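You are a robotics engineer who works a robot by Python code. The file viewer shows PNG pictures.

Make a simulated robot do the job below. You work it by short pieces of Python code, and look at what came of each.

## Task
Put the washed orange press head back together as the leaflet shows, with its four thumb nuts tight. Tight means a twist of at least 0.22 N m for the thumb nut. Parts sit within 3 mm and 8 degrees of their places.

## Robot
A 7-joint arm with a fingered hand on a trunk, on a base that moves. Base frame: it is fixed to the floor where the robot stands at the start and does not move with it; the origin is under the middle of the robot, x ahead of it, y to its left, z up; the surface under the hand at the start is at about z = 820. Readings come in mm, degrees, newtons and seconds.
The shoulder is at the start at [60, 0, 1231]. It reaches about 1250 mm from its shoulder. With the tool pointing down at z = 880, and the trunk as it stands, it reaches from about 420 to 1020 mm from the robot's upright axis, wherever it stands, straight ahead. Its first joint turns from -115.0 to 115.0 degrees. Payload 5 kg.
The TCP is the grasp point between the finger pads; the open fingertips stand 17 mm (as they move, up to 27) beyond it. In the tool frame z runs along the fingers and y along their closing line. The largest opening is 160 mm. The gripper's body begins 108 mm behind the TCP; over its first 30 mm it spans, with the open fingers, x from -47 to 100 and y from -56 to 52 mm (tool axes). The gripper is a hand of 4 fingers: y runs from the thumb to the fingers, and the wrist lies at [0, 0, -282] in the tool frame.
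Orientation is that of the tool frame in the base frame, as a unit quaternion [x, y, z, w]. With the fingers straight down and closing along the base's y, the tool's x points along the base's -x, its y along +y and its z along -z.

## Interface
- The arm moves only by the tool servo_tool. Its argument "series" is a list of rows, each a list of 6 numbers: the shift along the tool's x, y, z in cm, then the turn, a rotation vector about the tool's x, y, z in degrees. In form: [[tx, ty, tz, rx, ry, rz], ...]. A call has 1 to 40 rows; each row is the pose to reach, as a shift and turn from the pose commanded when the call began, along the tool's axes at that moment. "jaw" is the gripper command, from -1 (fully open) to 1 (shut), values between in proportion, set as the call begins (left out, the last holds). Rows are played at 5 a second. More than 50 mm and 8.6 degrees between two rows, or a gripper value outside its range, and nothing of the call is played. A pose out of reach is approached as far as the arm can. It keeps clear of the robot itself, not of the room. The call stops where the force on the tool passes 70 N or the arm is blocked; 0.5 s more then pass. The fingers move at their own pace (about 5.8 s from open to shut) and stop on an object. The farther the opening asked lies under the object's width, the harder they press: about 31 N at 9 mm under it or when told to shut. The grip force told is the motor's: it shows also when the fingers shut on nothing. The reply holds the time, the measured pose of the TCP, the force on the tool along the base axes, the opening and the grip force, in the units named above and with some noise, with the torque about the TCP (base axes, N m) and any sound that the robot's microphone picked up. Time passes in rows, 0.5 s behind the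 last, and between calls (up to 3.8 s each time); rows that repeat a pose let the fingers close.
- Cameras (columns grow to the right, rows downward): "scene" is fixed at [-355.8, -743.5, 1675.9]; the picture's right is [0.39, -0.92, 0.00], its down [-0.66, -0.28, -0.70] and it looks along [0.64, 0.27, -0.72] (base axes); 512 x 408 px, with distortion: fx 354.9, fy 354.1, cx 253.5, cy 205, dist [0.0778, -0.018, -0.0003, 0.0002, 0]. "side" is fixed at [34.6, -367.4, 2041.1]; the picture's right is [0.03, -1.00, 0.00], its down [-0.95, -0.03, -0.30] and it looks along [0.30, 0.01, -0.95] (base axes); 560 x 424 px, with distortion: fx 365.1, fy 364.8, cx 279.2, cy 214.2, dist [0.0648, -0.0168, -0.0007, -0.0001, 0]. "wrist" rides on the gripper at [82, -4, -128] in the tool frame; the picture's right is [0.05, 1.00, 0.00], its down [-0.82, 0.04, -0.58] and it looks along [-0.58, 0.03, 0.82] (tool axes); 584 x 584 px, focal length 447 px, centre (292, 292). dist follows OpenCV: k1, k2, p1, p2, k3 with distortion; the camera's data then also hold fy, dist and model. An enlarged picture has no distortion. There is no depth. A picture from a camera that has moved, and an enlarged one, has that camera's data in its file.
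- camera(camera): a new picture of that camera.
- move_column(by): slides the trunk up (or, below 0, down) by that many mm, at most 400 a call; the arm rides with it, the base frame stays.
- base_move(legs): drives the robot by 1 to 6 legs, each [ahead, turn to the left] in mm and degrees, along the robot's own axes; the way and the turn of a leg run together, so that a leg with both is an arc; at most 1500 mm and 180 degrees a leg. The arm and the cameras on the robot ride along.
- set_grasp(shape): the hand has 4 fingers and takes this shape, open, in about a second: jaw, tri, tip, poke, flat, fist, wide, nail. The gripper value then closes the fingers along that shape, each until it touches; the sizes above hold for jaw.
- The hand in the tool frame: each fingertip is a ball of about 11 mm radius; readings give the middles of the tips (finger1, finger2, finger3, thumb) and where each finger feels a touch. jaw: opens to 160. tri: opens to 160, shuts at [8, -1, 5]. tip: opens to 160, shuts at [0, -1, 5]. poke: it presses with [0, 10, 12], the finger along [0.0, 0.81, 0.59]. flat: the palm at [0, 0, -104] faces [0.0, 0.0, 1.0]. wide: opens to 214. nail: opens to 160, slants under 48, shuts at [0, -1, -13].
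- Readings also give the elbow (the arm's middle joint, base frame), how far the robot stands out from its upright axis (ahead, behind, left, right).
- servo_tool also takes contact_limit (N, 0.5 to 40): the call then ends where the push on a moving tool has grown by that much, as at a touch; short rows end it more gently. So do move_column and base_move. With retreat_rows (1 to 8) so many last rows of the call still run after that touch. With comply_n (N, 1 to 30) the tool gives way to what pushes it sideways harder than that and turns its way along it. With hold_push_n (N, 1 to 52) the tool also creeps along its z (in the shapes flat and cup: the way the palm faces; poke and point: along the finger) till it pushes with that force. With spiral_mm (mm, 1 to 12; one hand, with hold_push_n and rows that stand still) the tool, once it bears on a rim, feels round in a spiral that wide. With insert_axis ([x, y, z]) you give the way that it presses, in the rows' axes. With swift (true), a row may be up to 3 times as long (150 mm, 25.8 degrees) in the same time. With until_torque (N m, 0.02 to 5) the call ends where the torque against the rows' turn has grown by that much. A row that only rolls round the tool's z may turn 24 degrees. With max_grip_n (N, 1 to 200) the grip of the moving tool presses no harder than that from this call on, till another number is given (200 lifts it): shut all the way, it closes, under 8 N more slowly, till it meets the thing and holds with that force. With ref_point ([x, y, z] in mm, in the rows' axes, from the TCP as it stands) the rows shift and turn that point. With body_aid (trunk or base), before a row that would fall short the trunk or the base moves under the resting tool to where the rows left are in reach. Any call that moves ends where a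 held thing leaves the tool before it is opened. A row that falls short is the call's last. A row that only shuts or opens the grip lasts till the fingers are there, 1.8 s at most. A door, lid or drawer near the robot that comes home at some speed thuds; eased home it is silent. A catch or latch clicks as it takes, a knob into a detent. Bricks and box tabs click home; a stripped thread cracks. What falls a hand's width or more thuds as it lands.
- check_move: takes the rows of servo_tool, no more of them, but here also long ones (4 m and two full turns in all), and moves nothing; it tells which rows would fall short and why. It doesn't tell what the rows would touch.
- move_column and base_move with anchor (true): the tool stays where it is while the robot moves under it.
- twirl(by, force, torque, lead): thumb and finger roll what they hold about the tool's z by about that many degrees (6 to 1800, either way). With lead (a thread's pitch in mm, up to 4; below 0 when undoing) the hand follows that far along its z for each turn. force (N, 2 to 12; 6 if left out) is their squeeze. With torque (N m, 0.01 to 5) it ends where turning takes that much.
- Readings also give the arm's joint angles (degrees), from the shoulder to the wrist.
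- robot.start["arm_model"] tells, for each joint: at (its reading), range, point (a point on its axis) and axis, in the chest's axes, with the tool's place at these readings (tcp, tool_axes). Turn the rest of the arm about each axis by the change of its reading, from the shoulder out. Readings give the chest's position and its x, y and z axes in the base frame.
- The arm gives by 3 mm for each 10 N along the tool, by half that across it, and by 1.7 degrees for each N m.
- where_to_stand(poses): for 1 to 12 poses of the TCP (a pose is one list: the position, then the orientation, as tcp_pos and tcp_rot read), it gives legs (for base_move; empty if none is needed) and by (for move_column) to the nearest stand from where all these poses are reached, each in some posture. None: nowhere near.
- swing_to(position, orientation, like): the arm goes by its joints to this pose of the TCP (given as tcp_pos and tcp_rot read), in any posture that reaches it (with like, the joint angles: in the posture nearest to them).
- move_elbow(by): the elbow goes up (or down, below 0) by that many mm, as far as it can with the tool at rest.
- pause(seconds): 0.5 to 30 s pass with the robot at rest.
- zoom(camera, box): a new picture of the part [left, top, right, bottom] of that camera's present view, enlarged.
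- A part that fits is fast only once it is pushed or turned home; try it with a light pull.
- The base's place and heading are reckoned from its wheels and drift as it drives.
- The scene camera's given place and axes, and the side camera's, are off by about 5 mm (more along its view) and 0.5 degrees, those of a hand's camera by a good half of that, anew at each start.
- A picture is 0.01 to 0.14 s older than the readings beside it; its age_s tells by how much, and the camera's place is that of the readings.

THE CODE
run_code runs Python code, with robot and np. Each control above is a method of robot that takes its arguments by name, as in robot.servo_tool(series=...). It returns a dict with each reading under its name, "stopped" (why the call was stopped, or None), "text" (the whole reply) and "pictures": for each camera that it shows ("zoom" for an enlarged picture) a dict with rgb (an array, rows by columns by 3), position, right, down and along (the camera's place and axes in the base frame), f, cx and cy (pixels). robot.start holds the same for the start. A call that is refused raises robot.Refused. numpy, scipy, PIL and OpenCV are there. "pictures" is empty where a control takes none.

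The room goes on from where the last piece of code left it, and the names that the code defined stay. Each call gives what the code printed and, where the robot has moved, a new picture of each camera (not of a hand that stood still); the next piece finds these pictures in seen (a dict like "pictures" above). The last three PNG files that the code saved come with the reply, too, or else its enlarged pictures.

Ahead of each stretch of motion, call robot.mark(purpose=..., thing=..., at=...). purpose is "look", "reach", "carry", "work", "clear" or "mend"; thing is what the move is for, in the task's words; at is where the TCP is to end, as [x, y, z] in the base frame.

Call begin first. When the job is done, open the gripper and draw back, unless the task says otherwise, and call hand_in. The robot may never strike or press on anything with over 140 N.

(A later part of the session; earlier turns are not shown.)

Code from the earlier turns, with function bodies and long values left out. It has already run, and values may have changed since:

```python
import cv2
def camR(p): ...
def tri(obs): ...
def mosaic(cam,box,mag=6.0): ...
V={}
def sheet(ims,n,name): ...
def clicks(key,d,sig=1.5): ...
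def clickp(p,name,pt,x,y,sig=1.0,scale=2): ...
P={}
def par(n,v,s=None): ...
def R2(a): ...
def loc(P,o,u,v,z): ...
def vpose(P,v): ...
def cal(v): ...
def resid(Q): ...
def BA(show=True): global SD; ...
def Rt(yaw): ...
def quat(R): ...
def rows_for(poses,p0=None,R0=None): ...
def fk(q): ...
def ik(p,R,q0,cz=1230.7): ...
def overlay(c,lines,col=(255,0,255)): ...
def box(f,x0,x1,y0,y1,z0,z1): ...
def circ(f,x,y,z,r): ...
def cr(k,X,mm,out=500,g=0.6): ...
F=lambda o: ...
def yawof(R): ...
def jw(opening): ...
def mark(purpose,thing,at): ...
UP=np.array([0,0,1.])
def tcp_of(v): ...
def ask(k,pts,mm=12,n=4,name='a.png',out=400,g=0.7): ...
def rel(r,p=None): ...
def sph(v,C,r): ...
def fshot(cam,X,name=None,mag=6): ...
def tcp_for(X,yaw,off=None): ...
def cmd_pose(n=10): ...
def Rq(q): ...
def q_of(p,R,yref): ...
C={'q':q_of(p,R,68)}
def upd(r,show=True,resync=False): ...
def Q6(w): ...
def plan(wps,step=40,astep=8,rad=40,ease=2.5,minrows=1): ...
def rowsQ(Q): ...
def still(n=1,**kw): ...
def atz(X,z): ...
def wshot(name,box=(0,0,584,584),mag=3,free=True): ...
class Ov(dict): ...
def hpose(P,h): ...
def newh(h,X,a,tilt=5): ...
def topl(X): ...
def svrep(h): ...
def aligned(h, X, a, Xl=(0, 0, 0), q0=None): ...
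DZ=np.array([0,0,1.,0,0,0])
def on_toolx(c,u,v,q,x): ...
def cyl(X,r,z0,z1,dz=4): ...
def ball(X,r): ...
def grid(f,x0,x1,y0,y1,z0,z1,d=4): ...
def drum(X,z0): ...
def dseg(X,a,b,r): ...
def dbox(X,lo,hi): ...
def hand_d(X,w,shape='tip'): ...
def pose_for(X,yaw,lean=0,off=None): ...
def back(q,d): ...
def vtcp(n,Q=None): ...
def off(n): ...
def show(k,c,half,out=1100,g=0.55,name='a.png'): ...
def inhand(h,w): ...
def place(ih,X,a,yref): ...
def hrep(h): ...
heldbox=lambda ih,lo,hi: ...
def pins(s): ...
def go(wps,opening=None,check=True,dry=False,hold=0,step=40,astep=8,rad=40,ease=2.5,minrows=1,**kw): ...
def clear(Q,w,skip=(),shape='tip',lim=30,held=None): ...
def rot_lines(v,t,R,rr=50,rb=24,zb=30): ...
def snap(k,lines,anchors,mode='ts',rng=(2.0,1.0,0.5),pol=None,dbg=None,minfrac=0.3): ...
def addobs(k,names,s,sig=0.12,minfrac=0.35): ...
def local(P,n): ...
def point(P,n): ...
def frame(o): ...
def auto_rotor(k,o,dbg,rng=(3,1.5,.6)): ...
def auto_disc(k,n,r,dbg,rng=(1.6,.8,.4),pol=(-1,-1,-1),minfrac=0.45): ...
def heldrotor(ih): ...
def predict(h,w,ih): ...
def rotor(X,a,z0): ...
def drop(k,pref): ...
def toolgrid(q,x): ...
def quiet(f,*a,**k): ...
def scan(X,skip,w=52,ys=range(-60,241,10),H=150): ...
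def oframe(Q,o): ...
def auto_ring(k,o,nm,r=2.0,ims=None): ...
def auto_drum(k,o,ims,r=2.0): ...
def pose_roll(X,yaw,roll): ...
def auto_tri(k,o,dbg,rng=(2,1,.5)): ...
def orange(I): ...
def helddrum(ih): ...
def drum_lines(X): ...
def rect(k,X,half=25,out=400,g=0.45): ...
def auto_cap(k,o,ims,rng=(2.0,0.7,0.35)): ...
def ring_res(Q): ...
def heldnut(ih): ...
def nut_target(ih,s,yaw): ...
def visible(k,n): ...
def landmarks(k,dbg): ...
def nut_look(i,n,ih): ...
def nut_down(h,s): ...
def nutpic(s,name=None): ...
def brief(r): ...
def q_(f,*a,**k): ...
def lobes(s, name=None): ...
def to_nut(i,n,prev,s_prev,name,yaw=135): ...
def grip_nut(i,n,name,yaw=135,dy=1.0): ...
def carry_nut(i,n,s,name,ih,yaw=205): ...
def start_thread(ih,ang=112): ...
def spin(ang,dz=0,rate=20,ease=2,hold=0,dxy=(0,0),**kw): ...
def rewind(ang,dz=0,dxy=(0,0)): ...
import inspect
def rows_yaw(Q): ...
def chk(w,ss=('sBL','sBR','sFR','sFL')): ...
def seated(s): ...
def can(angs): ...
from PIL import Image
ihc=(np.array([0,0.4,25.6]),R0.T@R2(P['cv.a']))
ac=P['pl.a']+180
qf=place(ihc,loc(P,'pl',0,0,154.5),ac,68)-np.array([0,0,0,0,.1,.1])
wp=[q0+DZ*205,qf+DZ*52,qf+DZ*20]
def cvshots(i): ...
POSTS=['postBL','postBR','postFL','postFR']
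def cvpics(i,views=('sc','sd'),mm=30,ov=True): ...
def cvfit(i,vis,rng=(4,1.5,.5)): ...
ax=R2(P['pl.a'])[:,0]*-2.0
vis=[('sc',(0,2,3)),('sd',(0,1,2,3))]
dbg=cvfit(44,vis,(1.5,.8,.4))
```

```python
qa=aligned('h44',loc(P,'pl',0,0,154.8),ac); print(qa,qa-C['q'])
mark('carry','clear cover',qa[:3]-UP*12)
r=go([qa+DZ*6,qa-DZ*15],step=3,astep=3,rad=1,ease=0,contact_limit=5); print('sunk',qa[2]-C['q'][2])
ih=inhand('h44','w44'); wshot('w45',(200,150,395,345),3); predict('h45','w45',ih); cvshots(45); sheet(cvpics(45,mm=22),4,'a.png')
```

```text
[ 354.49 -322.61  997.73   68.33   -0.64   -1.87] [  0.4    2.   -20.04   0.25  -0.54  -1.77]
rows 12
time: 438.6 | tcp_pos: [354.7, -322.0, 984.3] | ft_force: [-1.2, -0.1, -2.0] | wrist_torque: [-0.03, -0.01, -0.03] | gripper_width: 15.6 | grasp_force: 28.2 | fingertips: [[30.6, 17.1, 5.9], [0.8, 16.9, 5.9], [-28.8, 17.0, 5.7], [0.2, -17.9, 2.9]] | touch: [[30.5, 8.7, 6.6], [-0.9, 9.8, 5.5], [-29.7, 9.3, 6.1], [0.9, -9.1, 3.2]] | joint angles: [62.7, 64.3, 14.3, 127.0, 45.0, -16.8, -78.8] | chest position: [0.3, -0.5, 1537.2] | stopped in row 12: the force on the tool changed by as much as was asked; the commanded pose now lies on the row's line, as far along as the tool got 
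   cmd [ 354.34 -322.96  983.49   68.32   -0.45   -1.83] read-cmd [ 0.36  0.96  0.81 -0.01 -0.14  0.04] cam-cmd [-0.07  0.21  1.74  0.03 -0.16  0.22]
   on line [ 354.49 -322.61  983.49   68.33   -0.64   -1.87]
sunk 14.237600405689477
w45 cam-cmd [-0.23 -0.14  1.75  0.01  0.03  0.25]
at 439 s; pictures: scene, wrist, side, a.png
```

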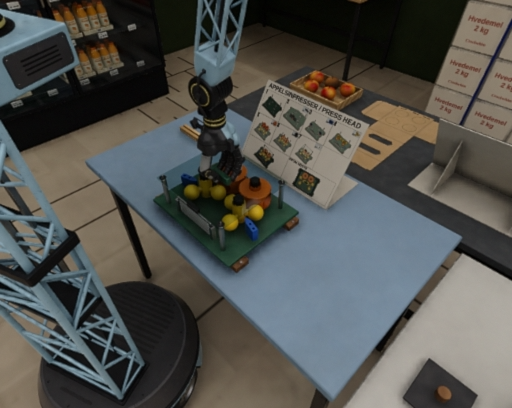

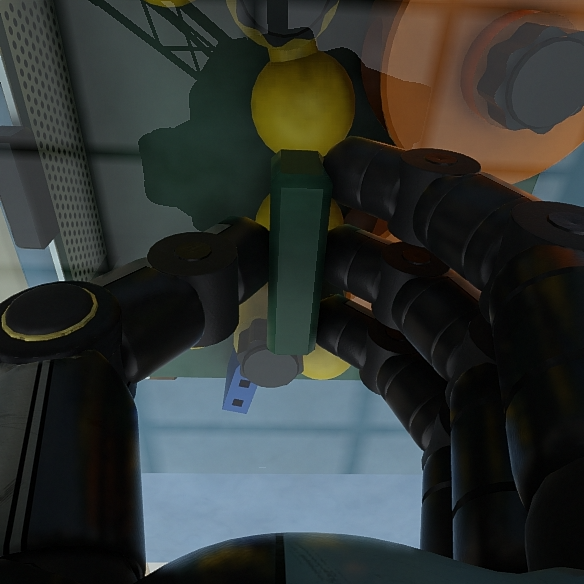

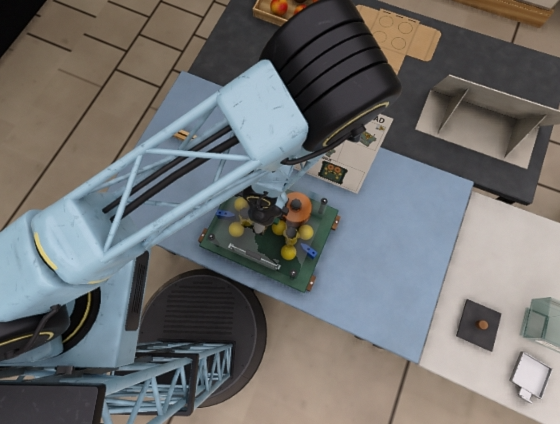

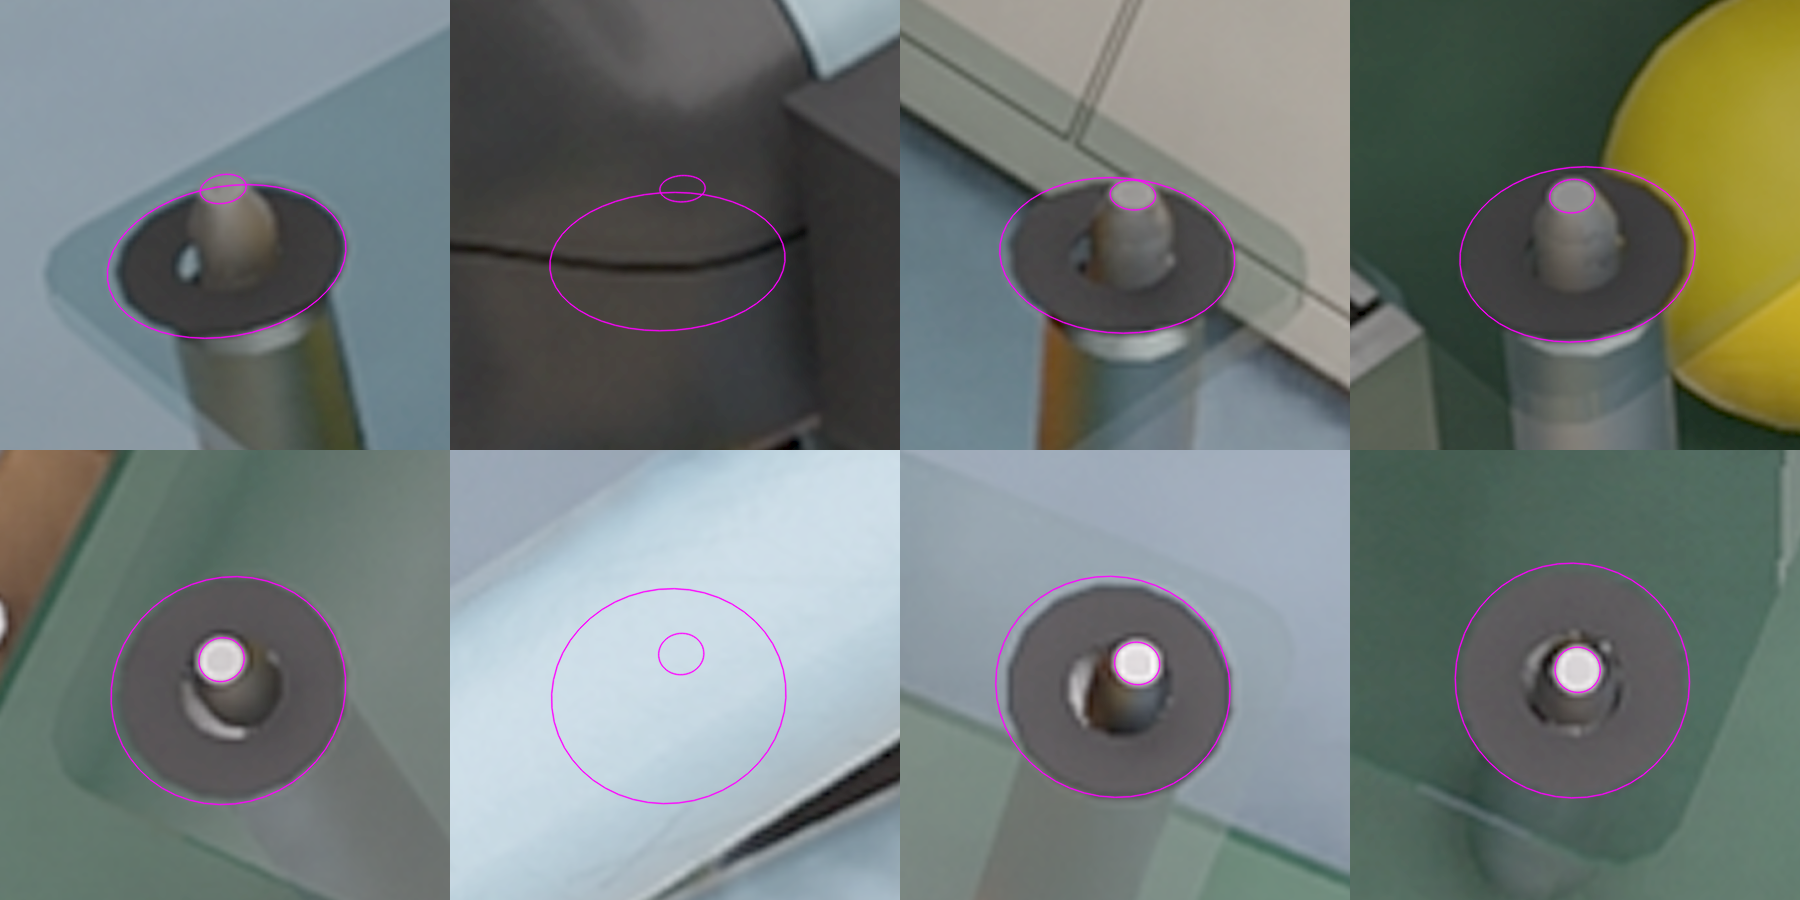

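```python
q0=C['q'].copy(); qe=np.array([500,-20,1120,68,-0.1,-0.1]); wp=[q0+DZ*110,qe]
Q=go(wp,dry=True,rad=[50])
mark('clear','clear cover',qe[:3]); q_(still,1,jaw=jw(42),max_grip_n=200)
r=go(wp,rad=[50],step=35,opening=90)
newh('h46',loc(P,'pl',0,0,142),ac); cvshots(46)
vis=[('sc',(0,1,2,3)),('sd',(0,1,2,3))]; dbg=cvfit(46,vis,(1.8,.8,.4))
for j in range(4): print(topl(point(P,f'h46:cv.{j}')))
sheet(cvpics(46,mm=22,ov=False),4,'a.png'); X=loc(P,'pl',0,0,90)
Image.fromarray(cr('sd46',X,230,1100,0.7)['rgb']).save('b.png'); Image.fromarray(cr('sc46',X,240,1100,0.7)['rgb']).save('c.png')
```

```text
13 every row is in reach
still (1,) turned 0 z 983.5 time: 440.3 | ft_force: [0.5, -1.0, 3.5] | wrist_torque: [0.04, 0.1, -0.03] | grasp_force: 0.0 | touch: [None, None, None, [-1.2, -43.9, 18.4]] | stopped: None 
rows 15
time: 444.4 | tcp_pos: [501.4, -20.9, 1119.7] | ft_force: [0.3, -0.2, 0.0] | wrist_torque: [-0.03, 0.03, 0.03] | gripper_width: 90.2 | grasp_force: 0.0 | fingertips: [[30.9, 55.0, 5.9], [0.1, 55.3, 6.4], [-29.9, 55.4, 6.3], [0.1, -57.6, 4.6]] | joint angles: [19.7, 47.0, 18.2, 133.3, 94.5, -13.2, -79.7] | chest position: [0.5, -0.4, 1537.6] 
   cmd [ 500.   -20.  1120.    68.    -0.1   -0.1] read-cmd [ 1.4  -0.9  -0.3  -0.02  0.07 -0.06] cam-cmd [ 1.74 -1.03 -1.89  0.06  0.16  0.07]
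  sc46 h46:cv.0 frac 0.90 shift [-0.82  0.04] scale 1.001 
  sc46 h46:cv.1 frac 0.78 shift [-1.03 -0.38] scale 1.003 
  sc46 h46:cv.2 frac 0.80 shift [-0.57 -0.75] scale 1.007 
  sc46 h46:cv.3 frac 0.78 shift [-0.3 -0.3] scale 1.004 
  sd46 h46:cv.0 frac 1.00 shift [-0.58  0.66] scale 1.003 
  sd46 h46:cv.1 frac 0.98 shift [-1.08  0.28] scale 1.009 
  sd46 h46:cv.2 frac 1.00 shift [-0.75 -0.33] scale 1.004 
  sd46 h46:cv.3 frac 1.00 shift [-0.21  0.01] scale 1.000 
rms 0.5172248524108481
h46 at [ 354.19 -324.16  960.12] plate [ -0.44  -0.5  142.45] a 68.22±0.04 tilt [-0.04 -0.02] ± [0.06 0.05]
[-135.19 -122.8   146.  ]
[-135.78  121.15  146.13]
[134.3  121.8  146.27]
[ 134.89 -122.14  146.14]
at 444 s; pictures: scene, wrist, side, a.png, b.png, c.png
```

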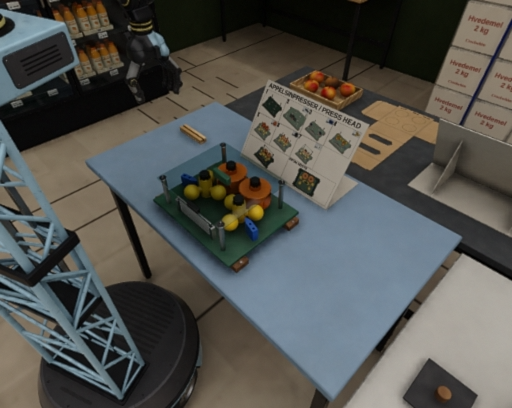

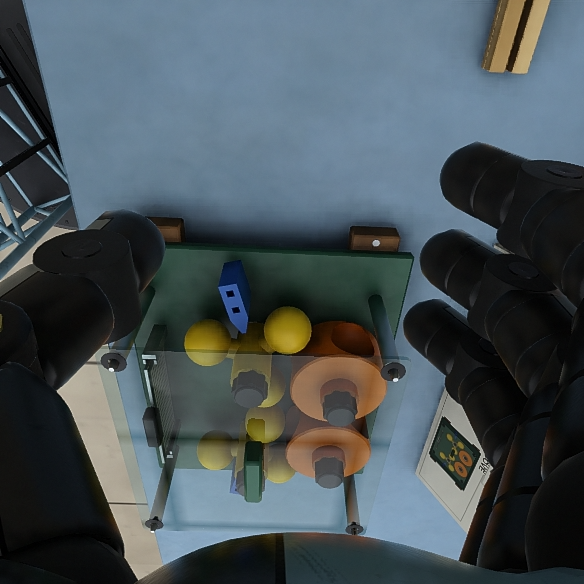

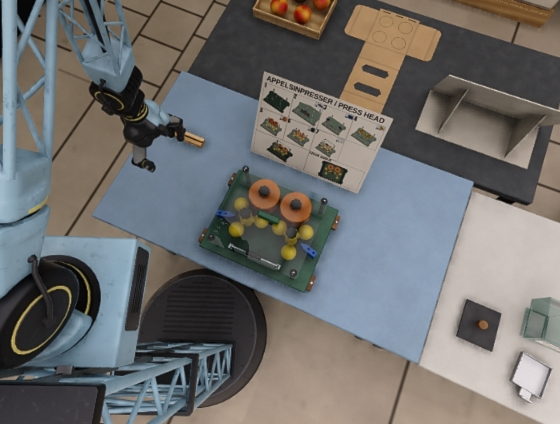

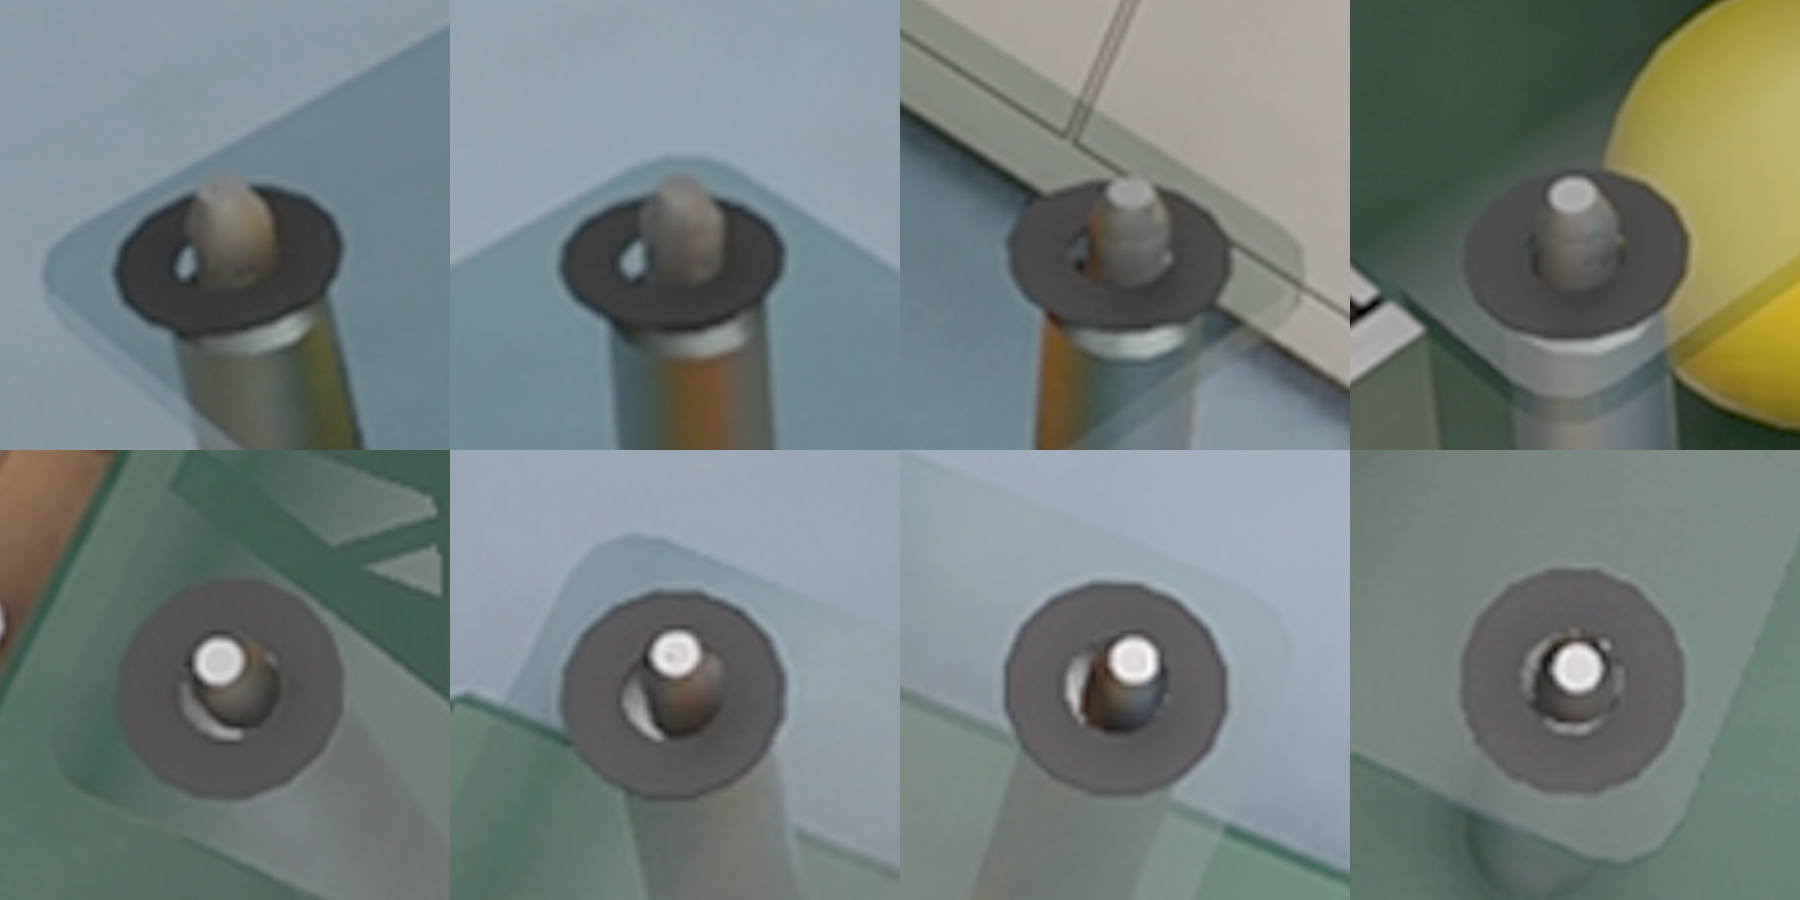

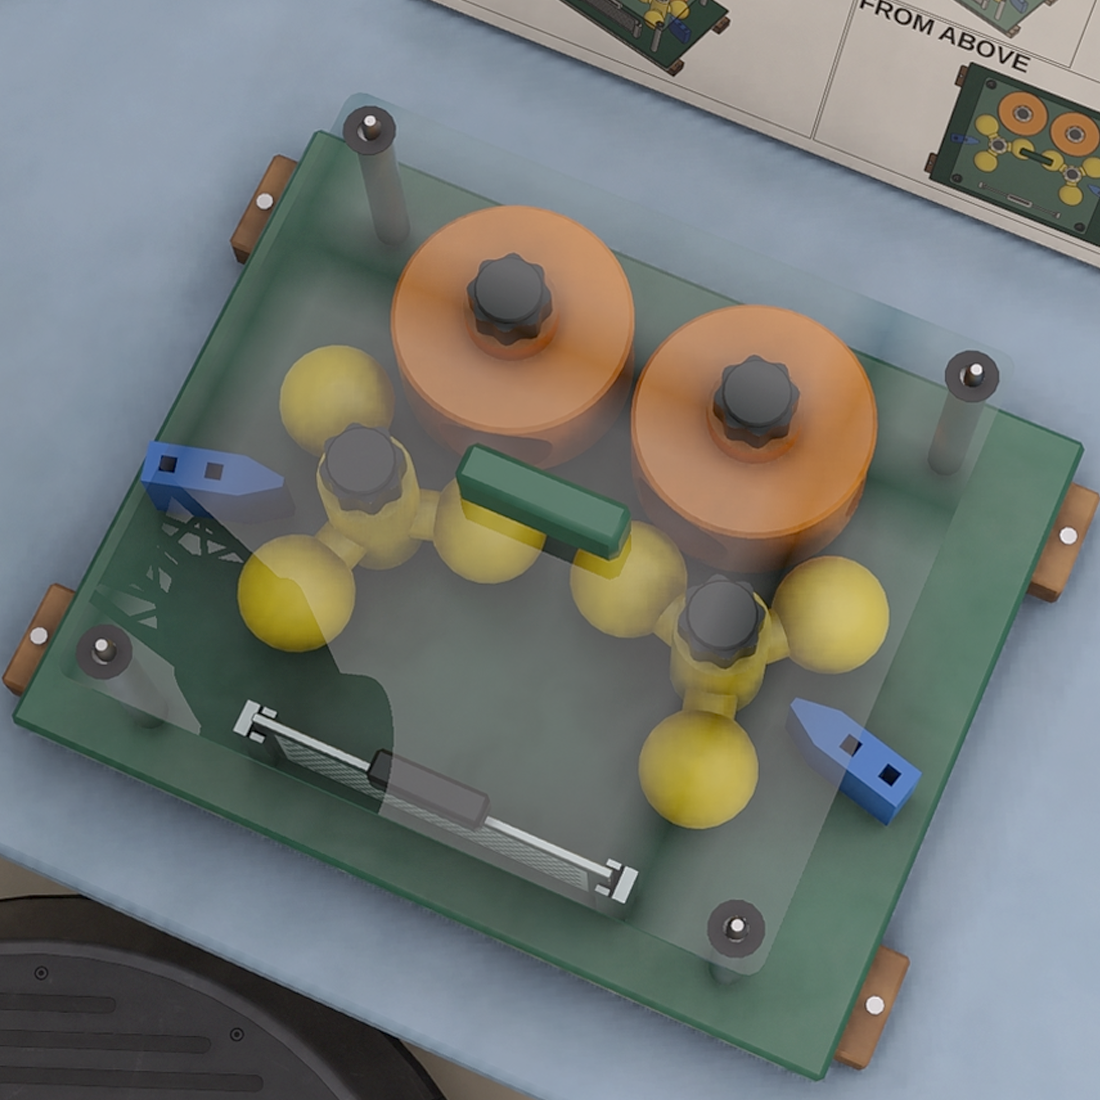

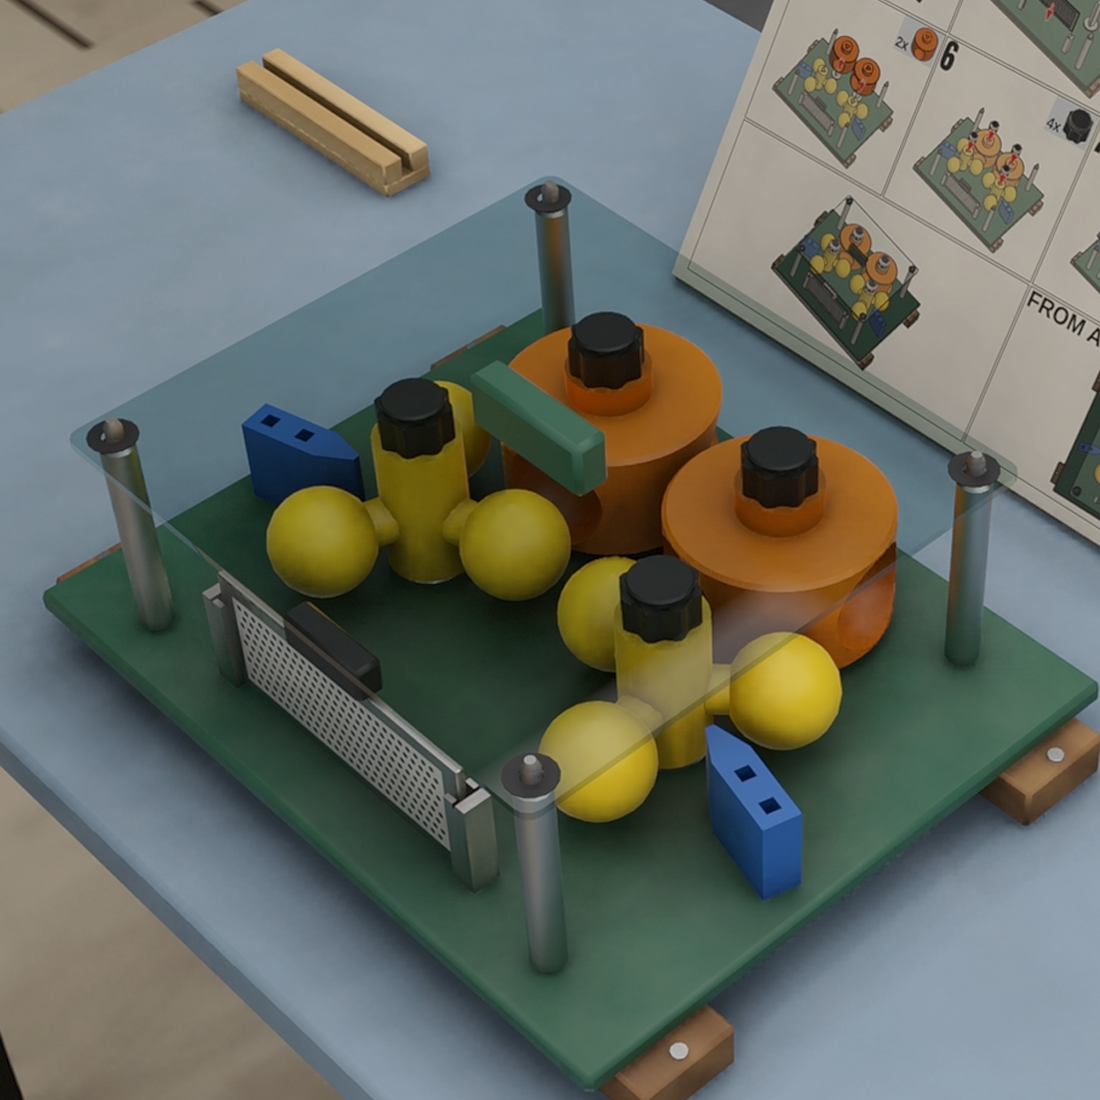

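```python
ims=[]
for cam in ['scene','side']:
    a=robot.start['pictures'][cam]['rgb']; b=robot.camera(camera=cam)['pictures'][cam]['rgb']
    ims.append(np.hstack([cv2.resize(x,(840,660)) for x in (a,b)]))
Image.fromarray(np.vstack(ims)).save('a.png')
z=robot.zoom(camera='side',box=[290,135,384,206])['pictures']['zoom']['rgb']; Image.fromarray(cv2.resize(z,None,fx=2.2,fy=2.2,interpolation=cv2.INTER_CUBIC)).save('b.png')
```

```text
at 444 s; pictures: a.png, b.png
```

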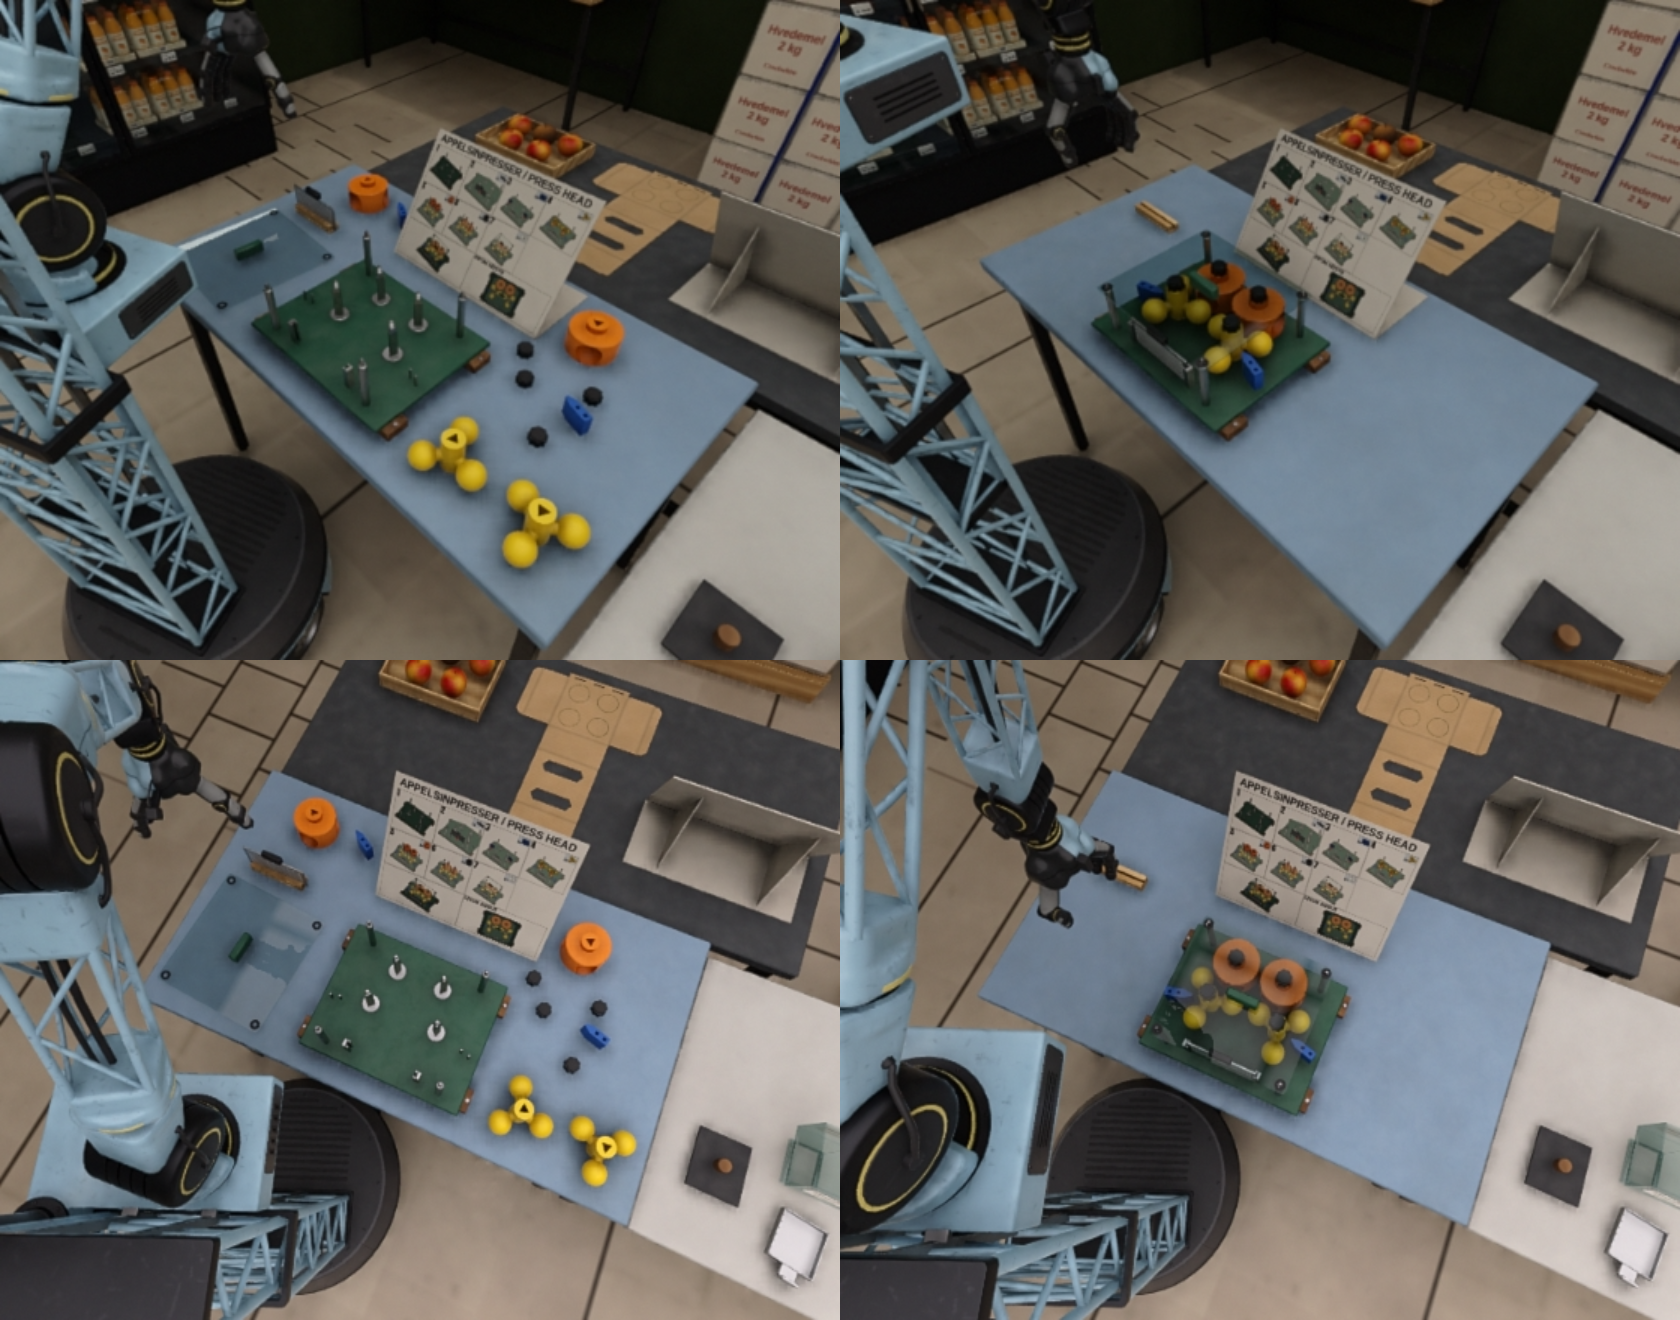

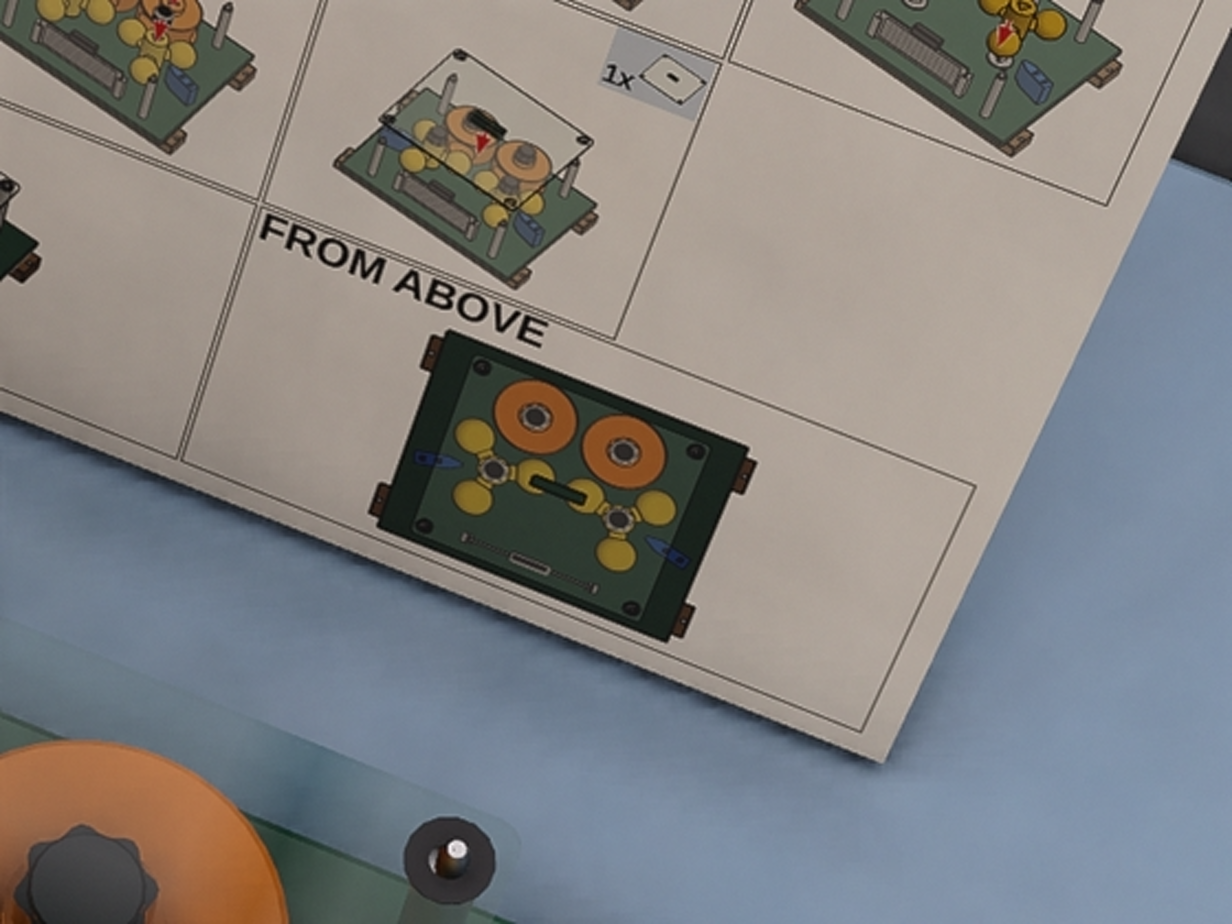

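Request:
hand_in()

```text
Handed in.
```

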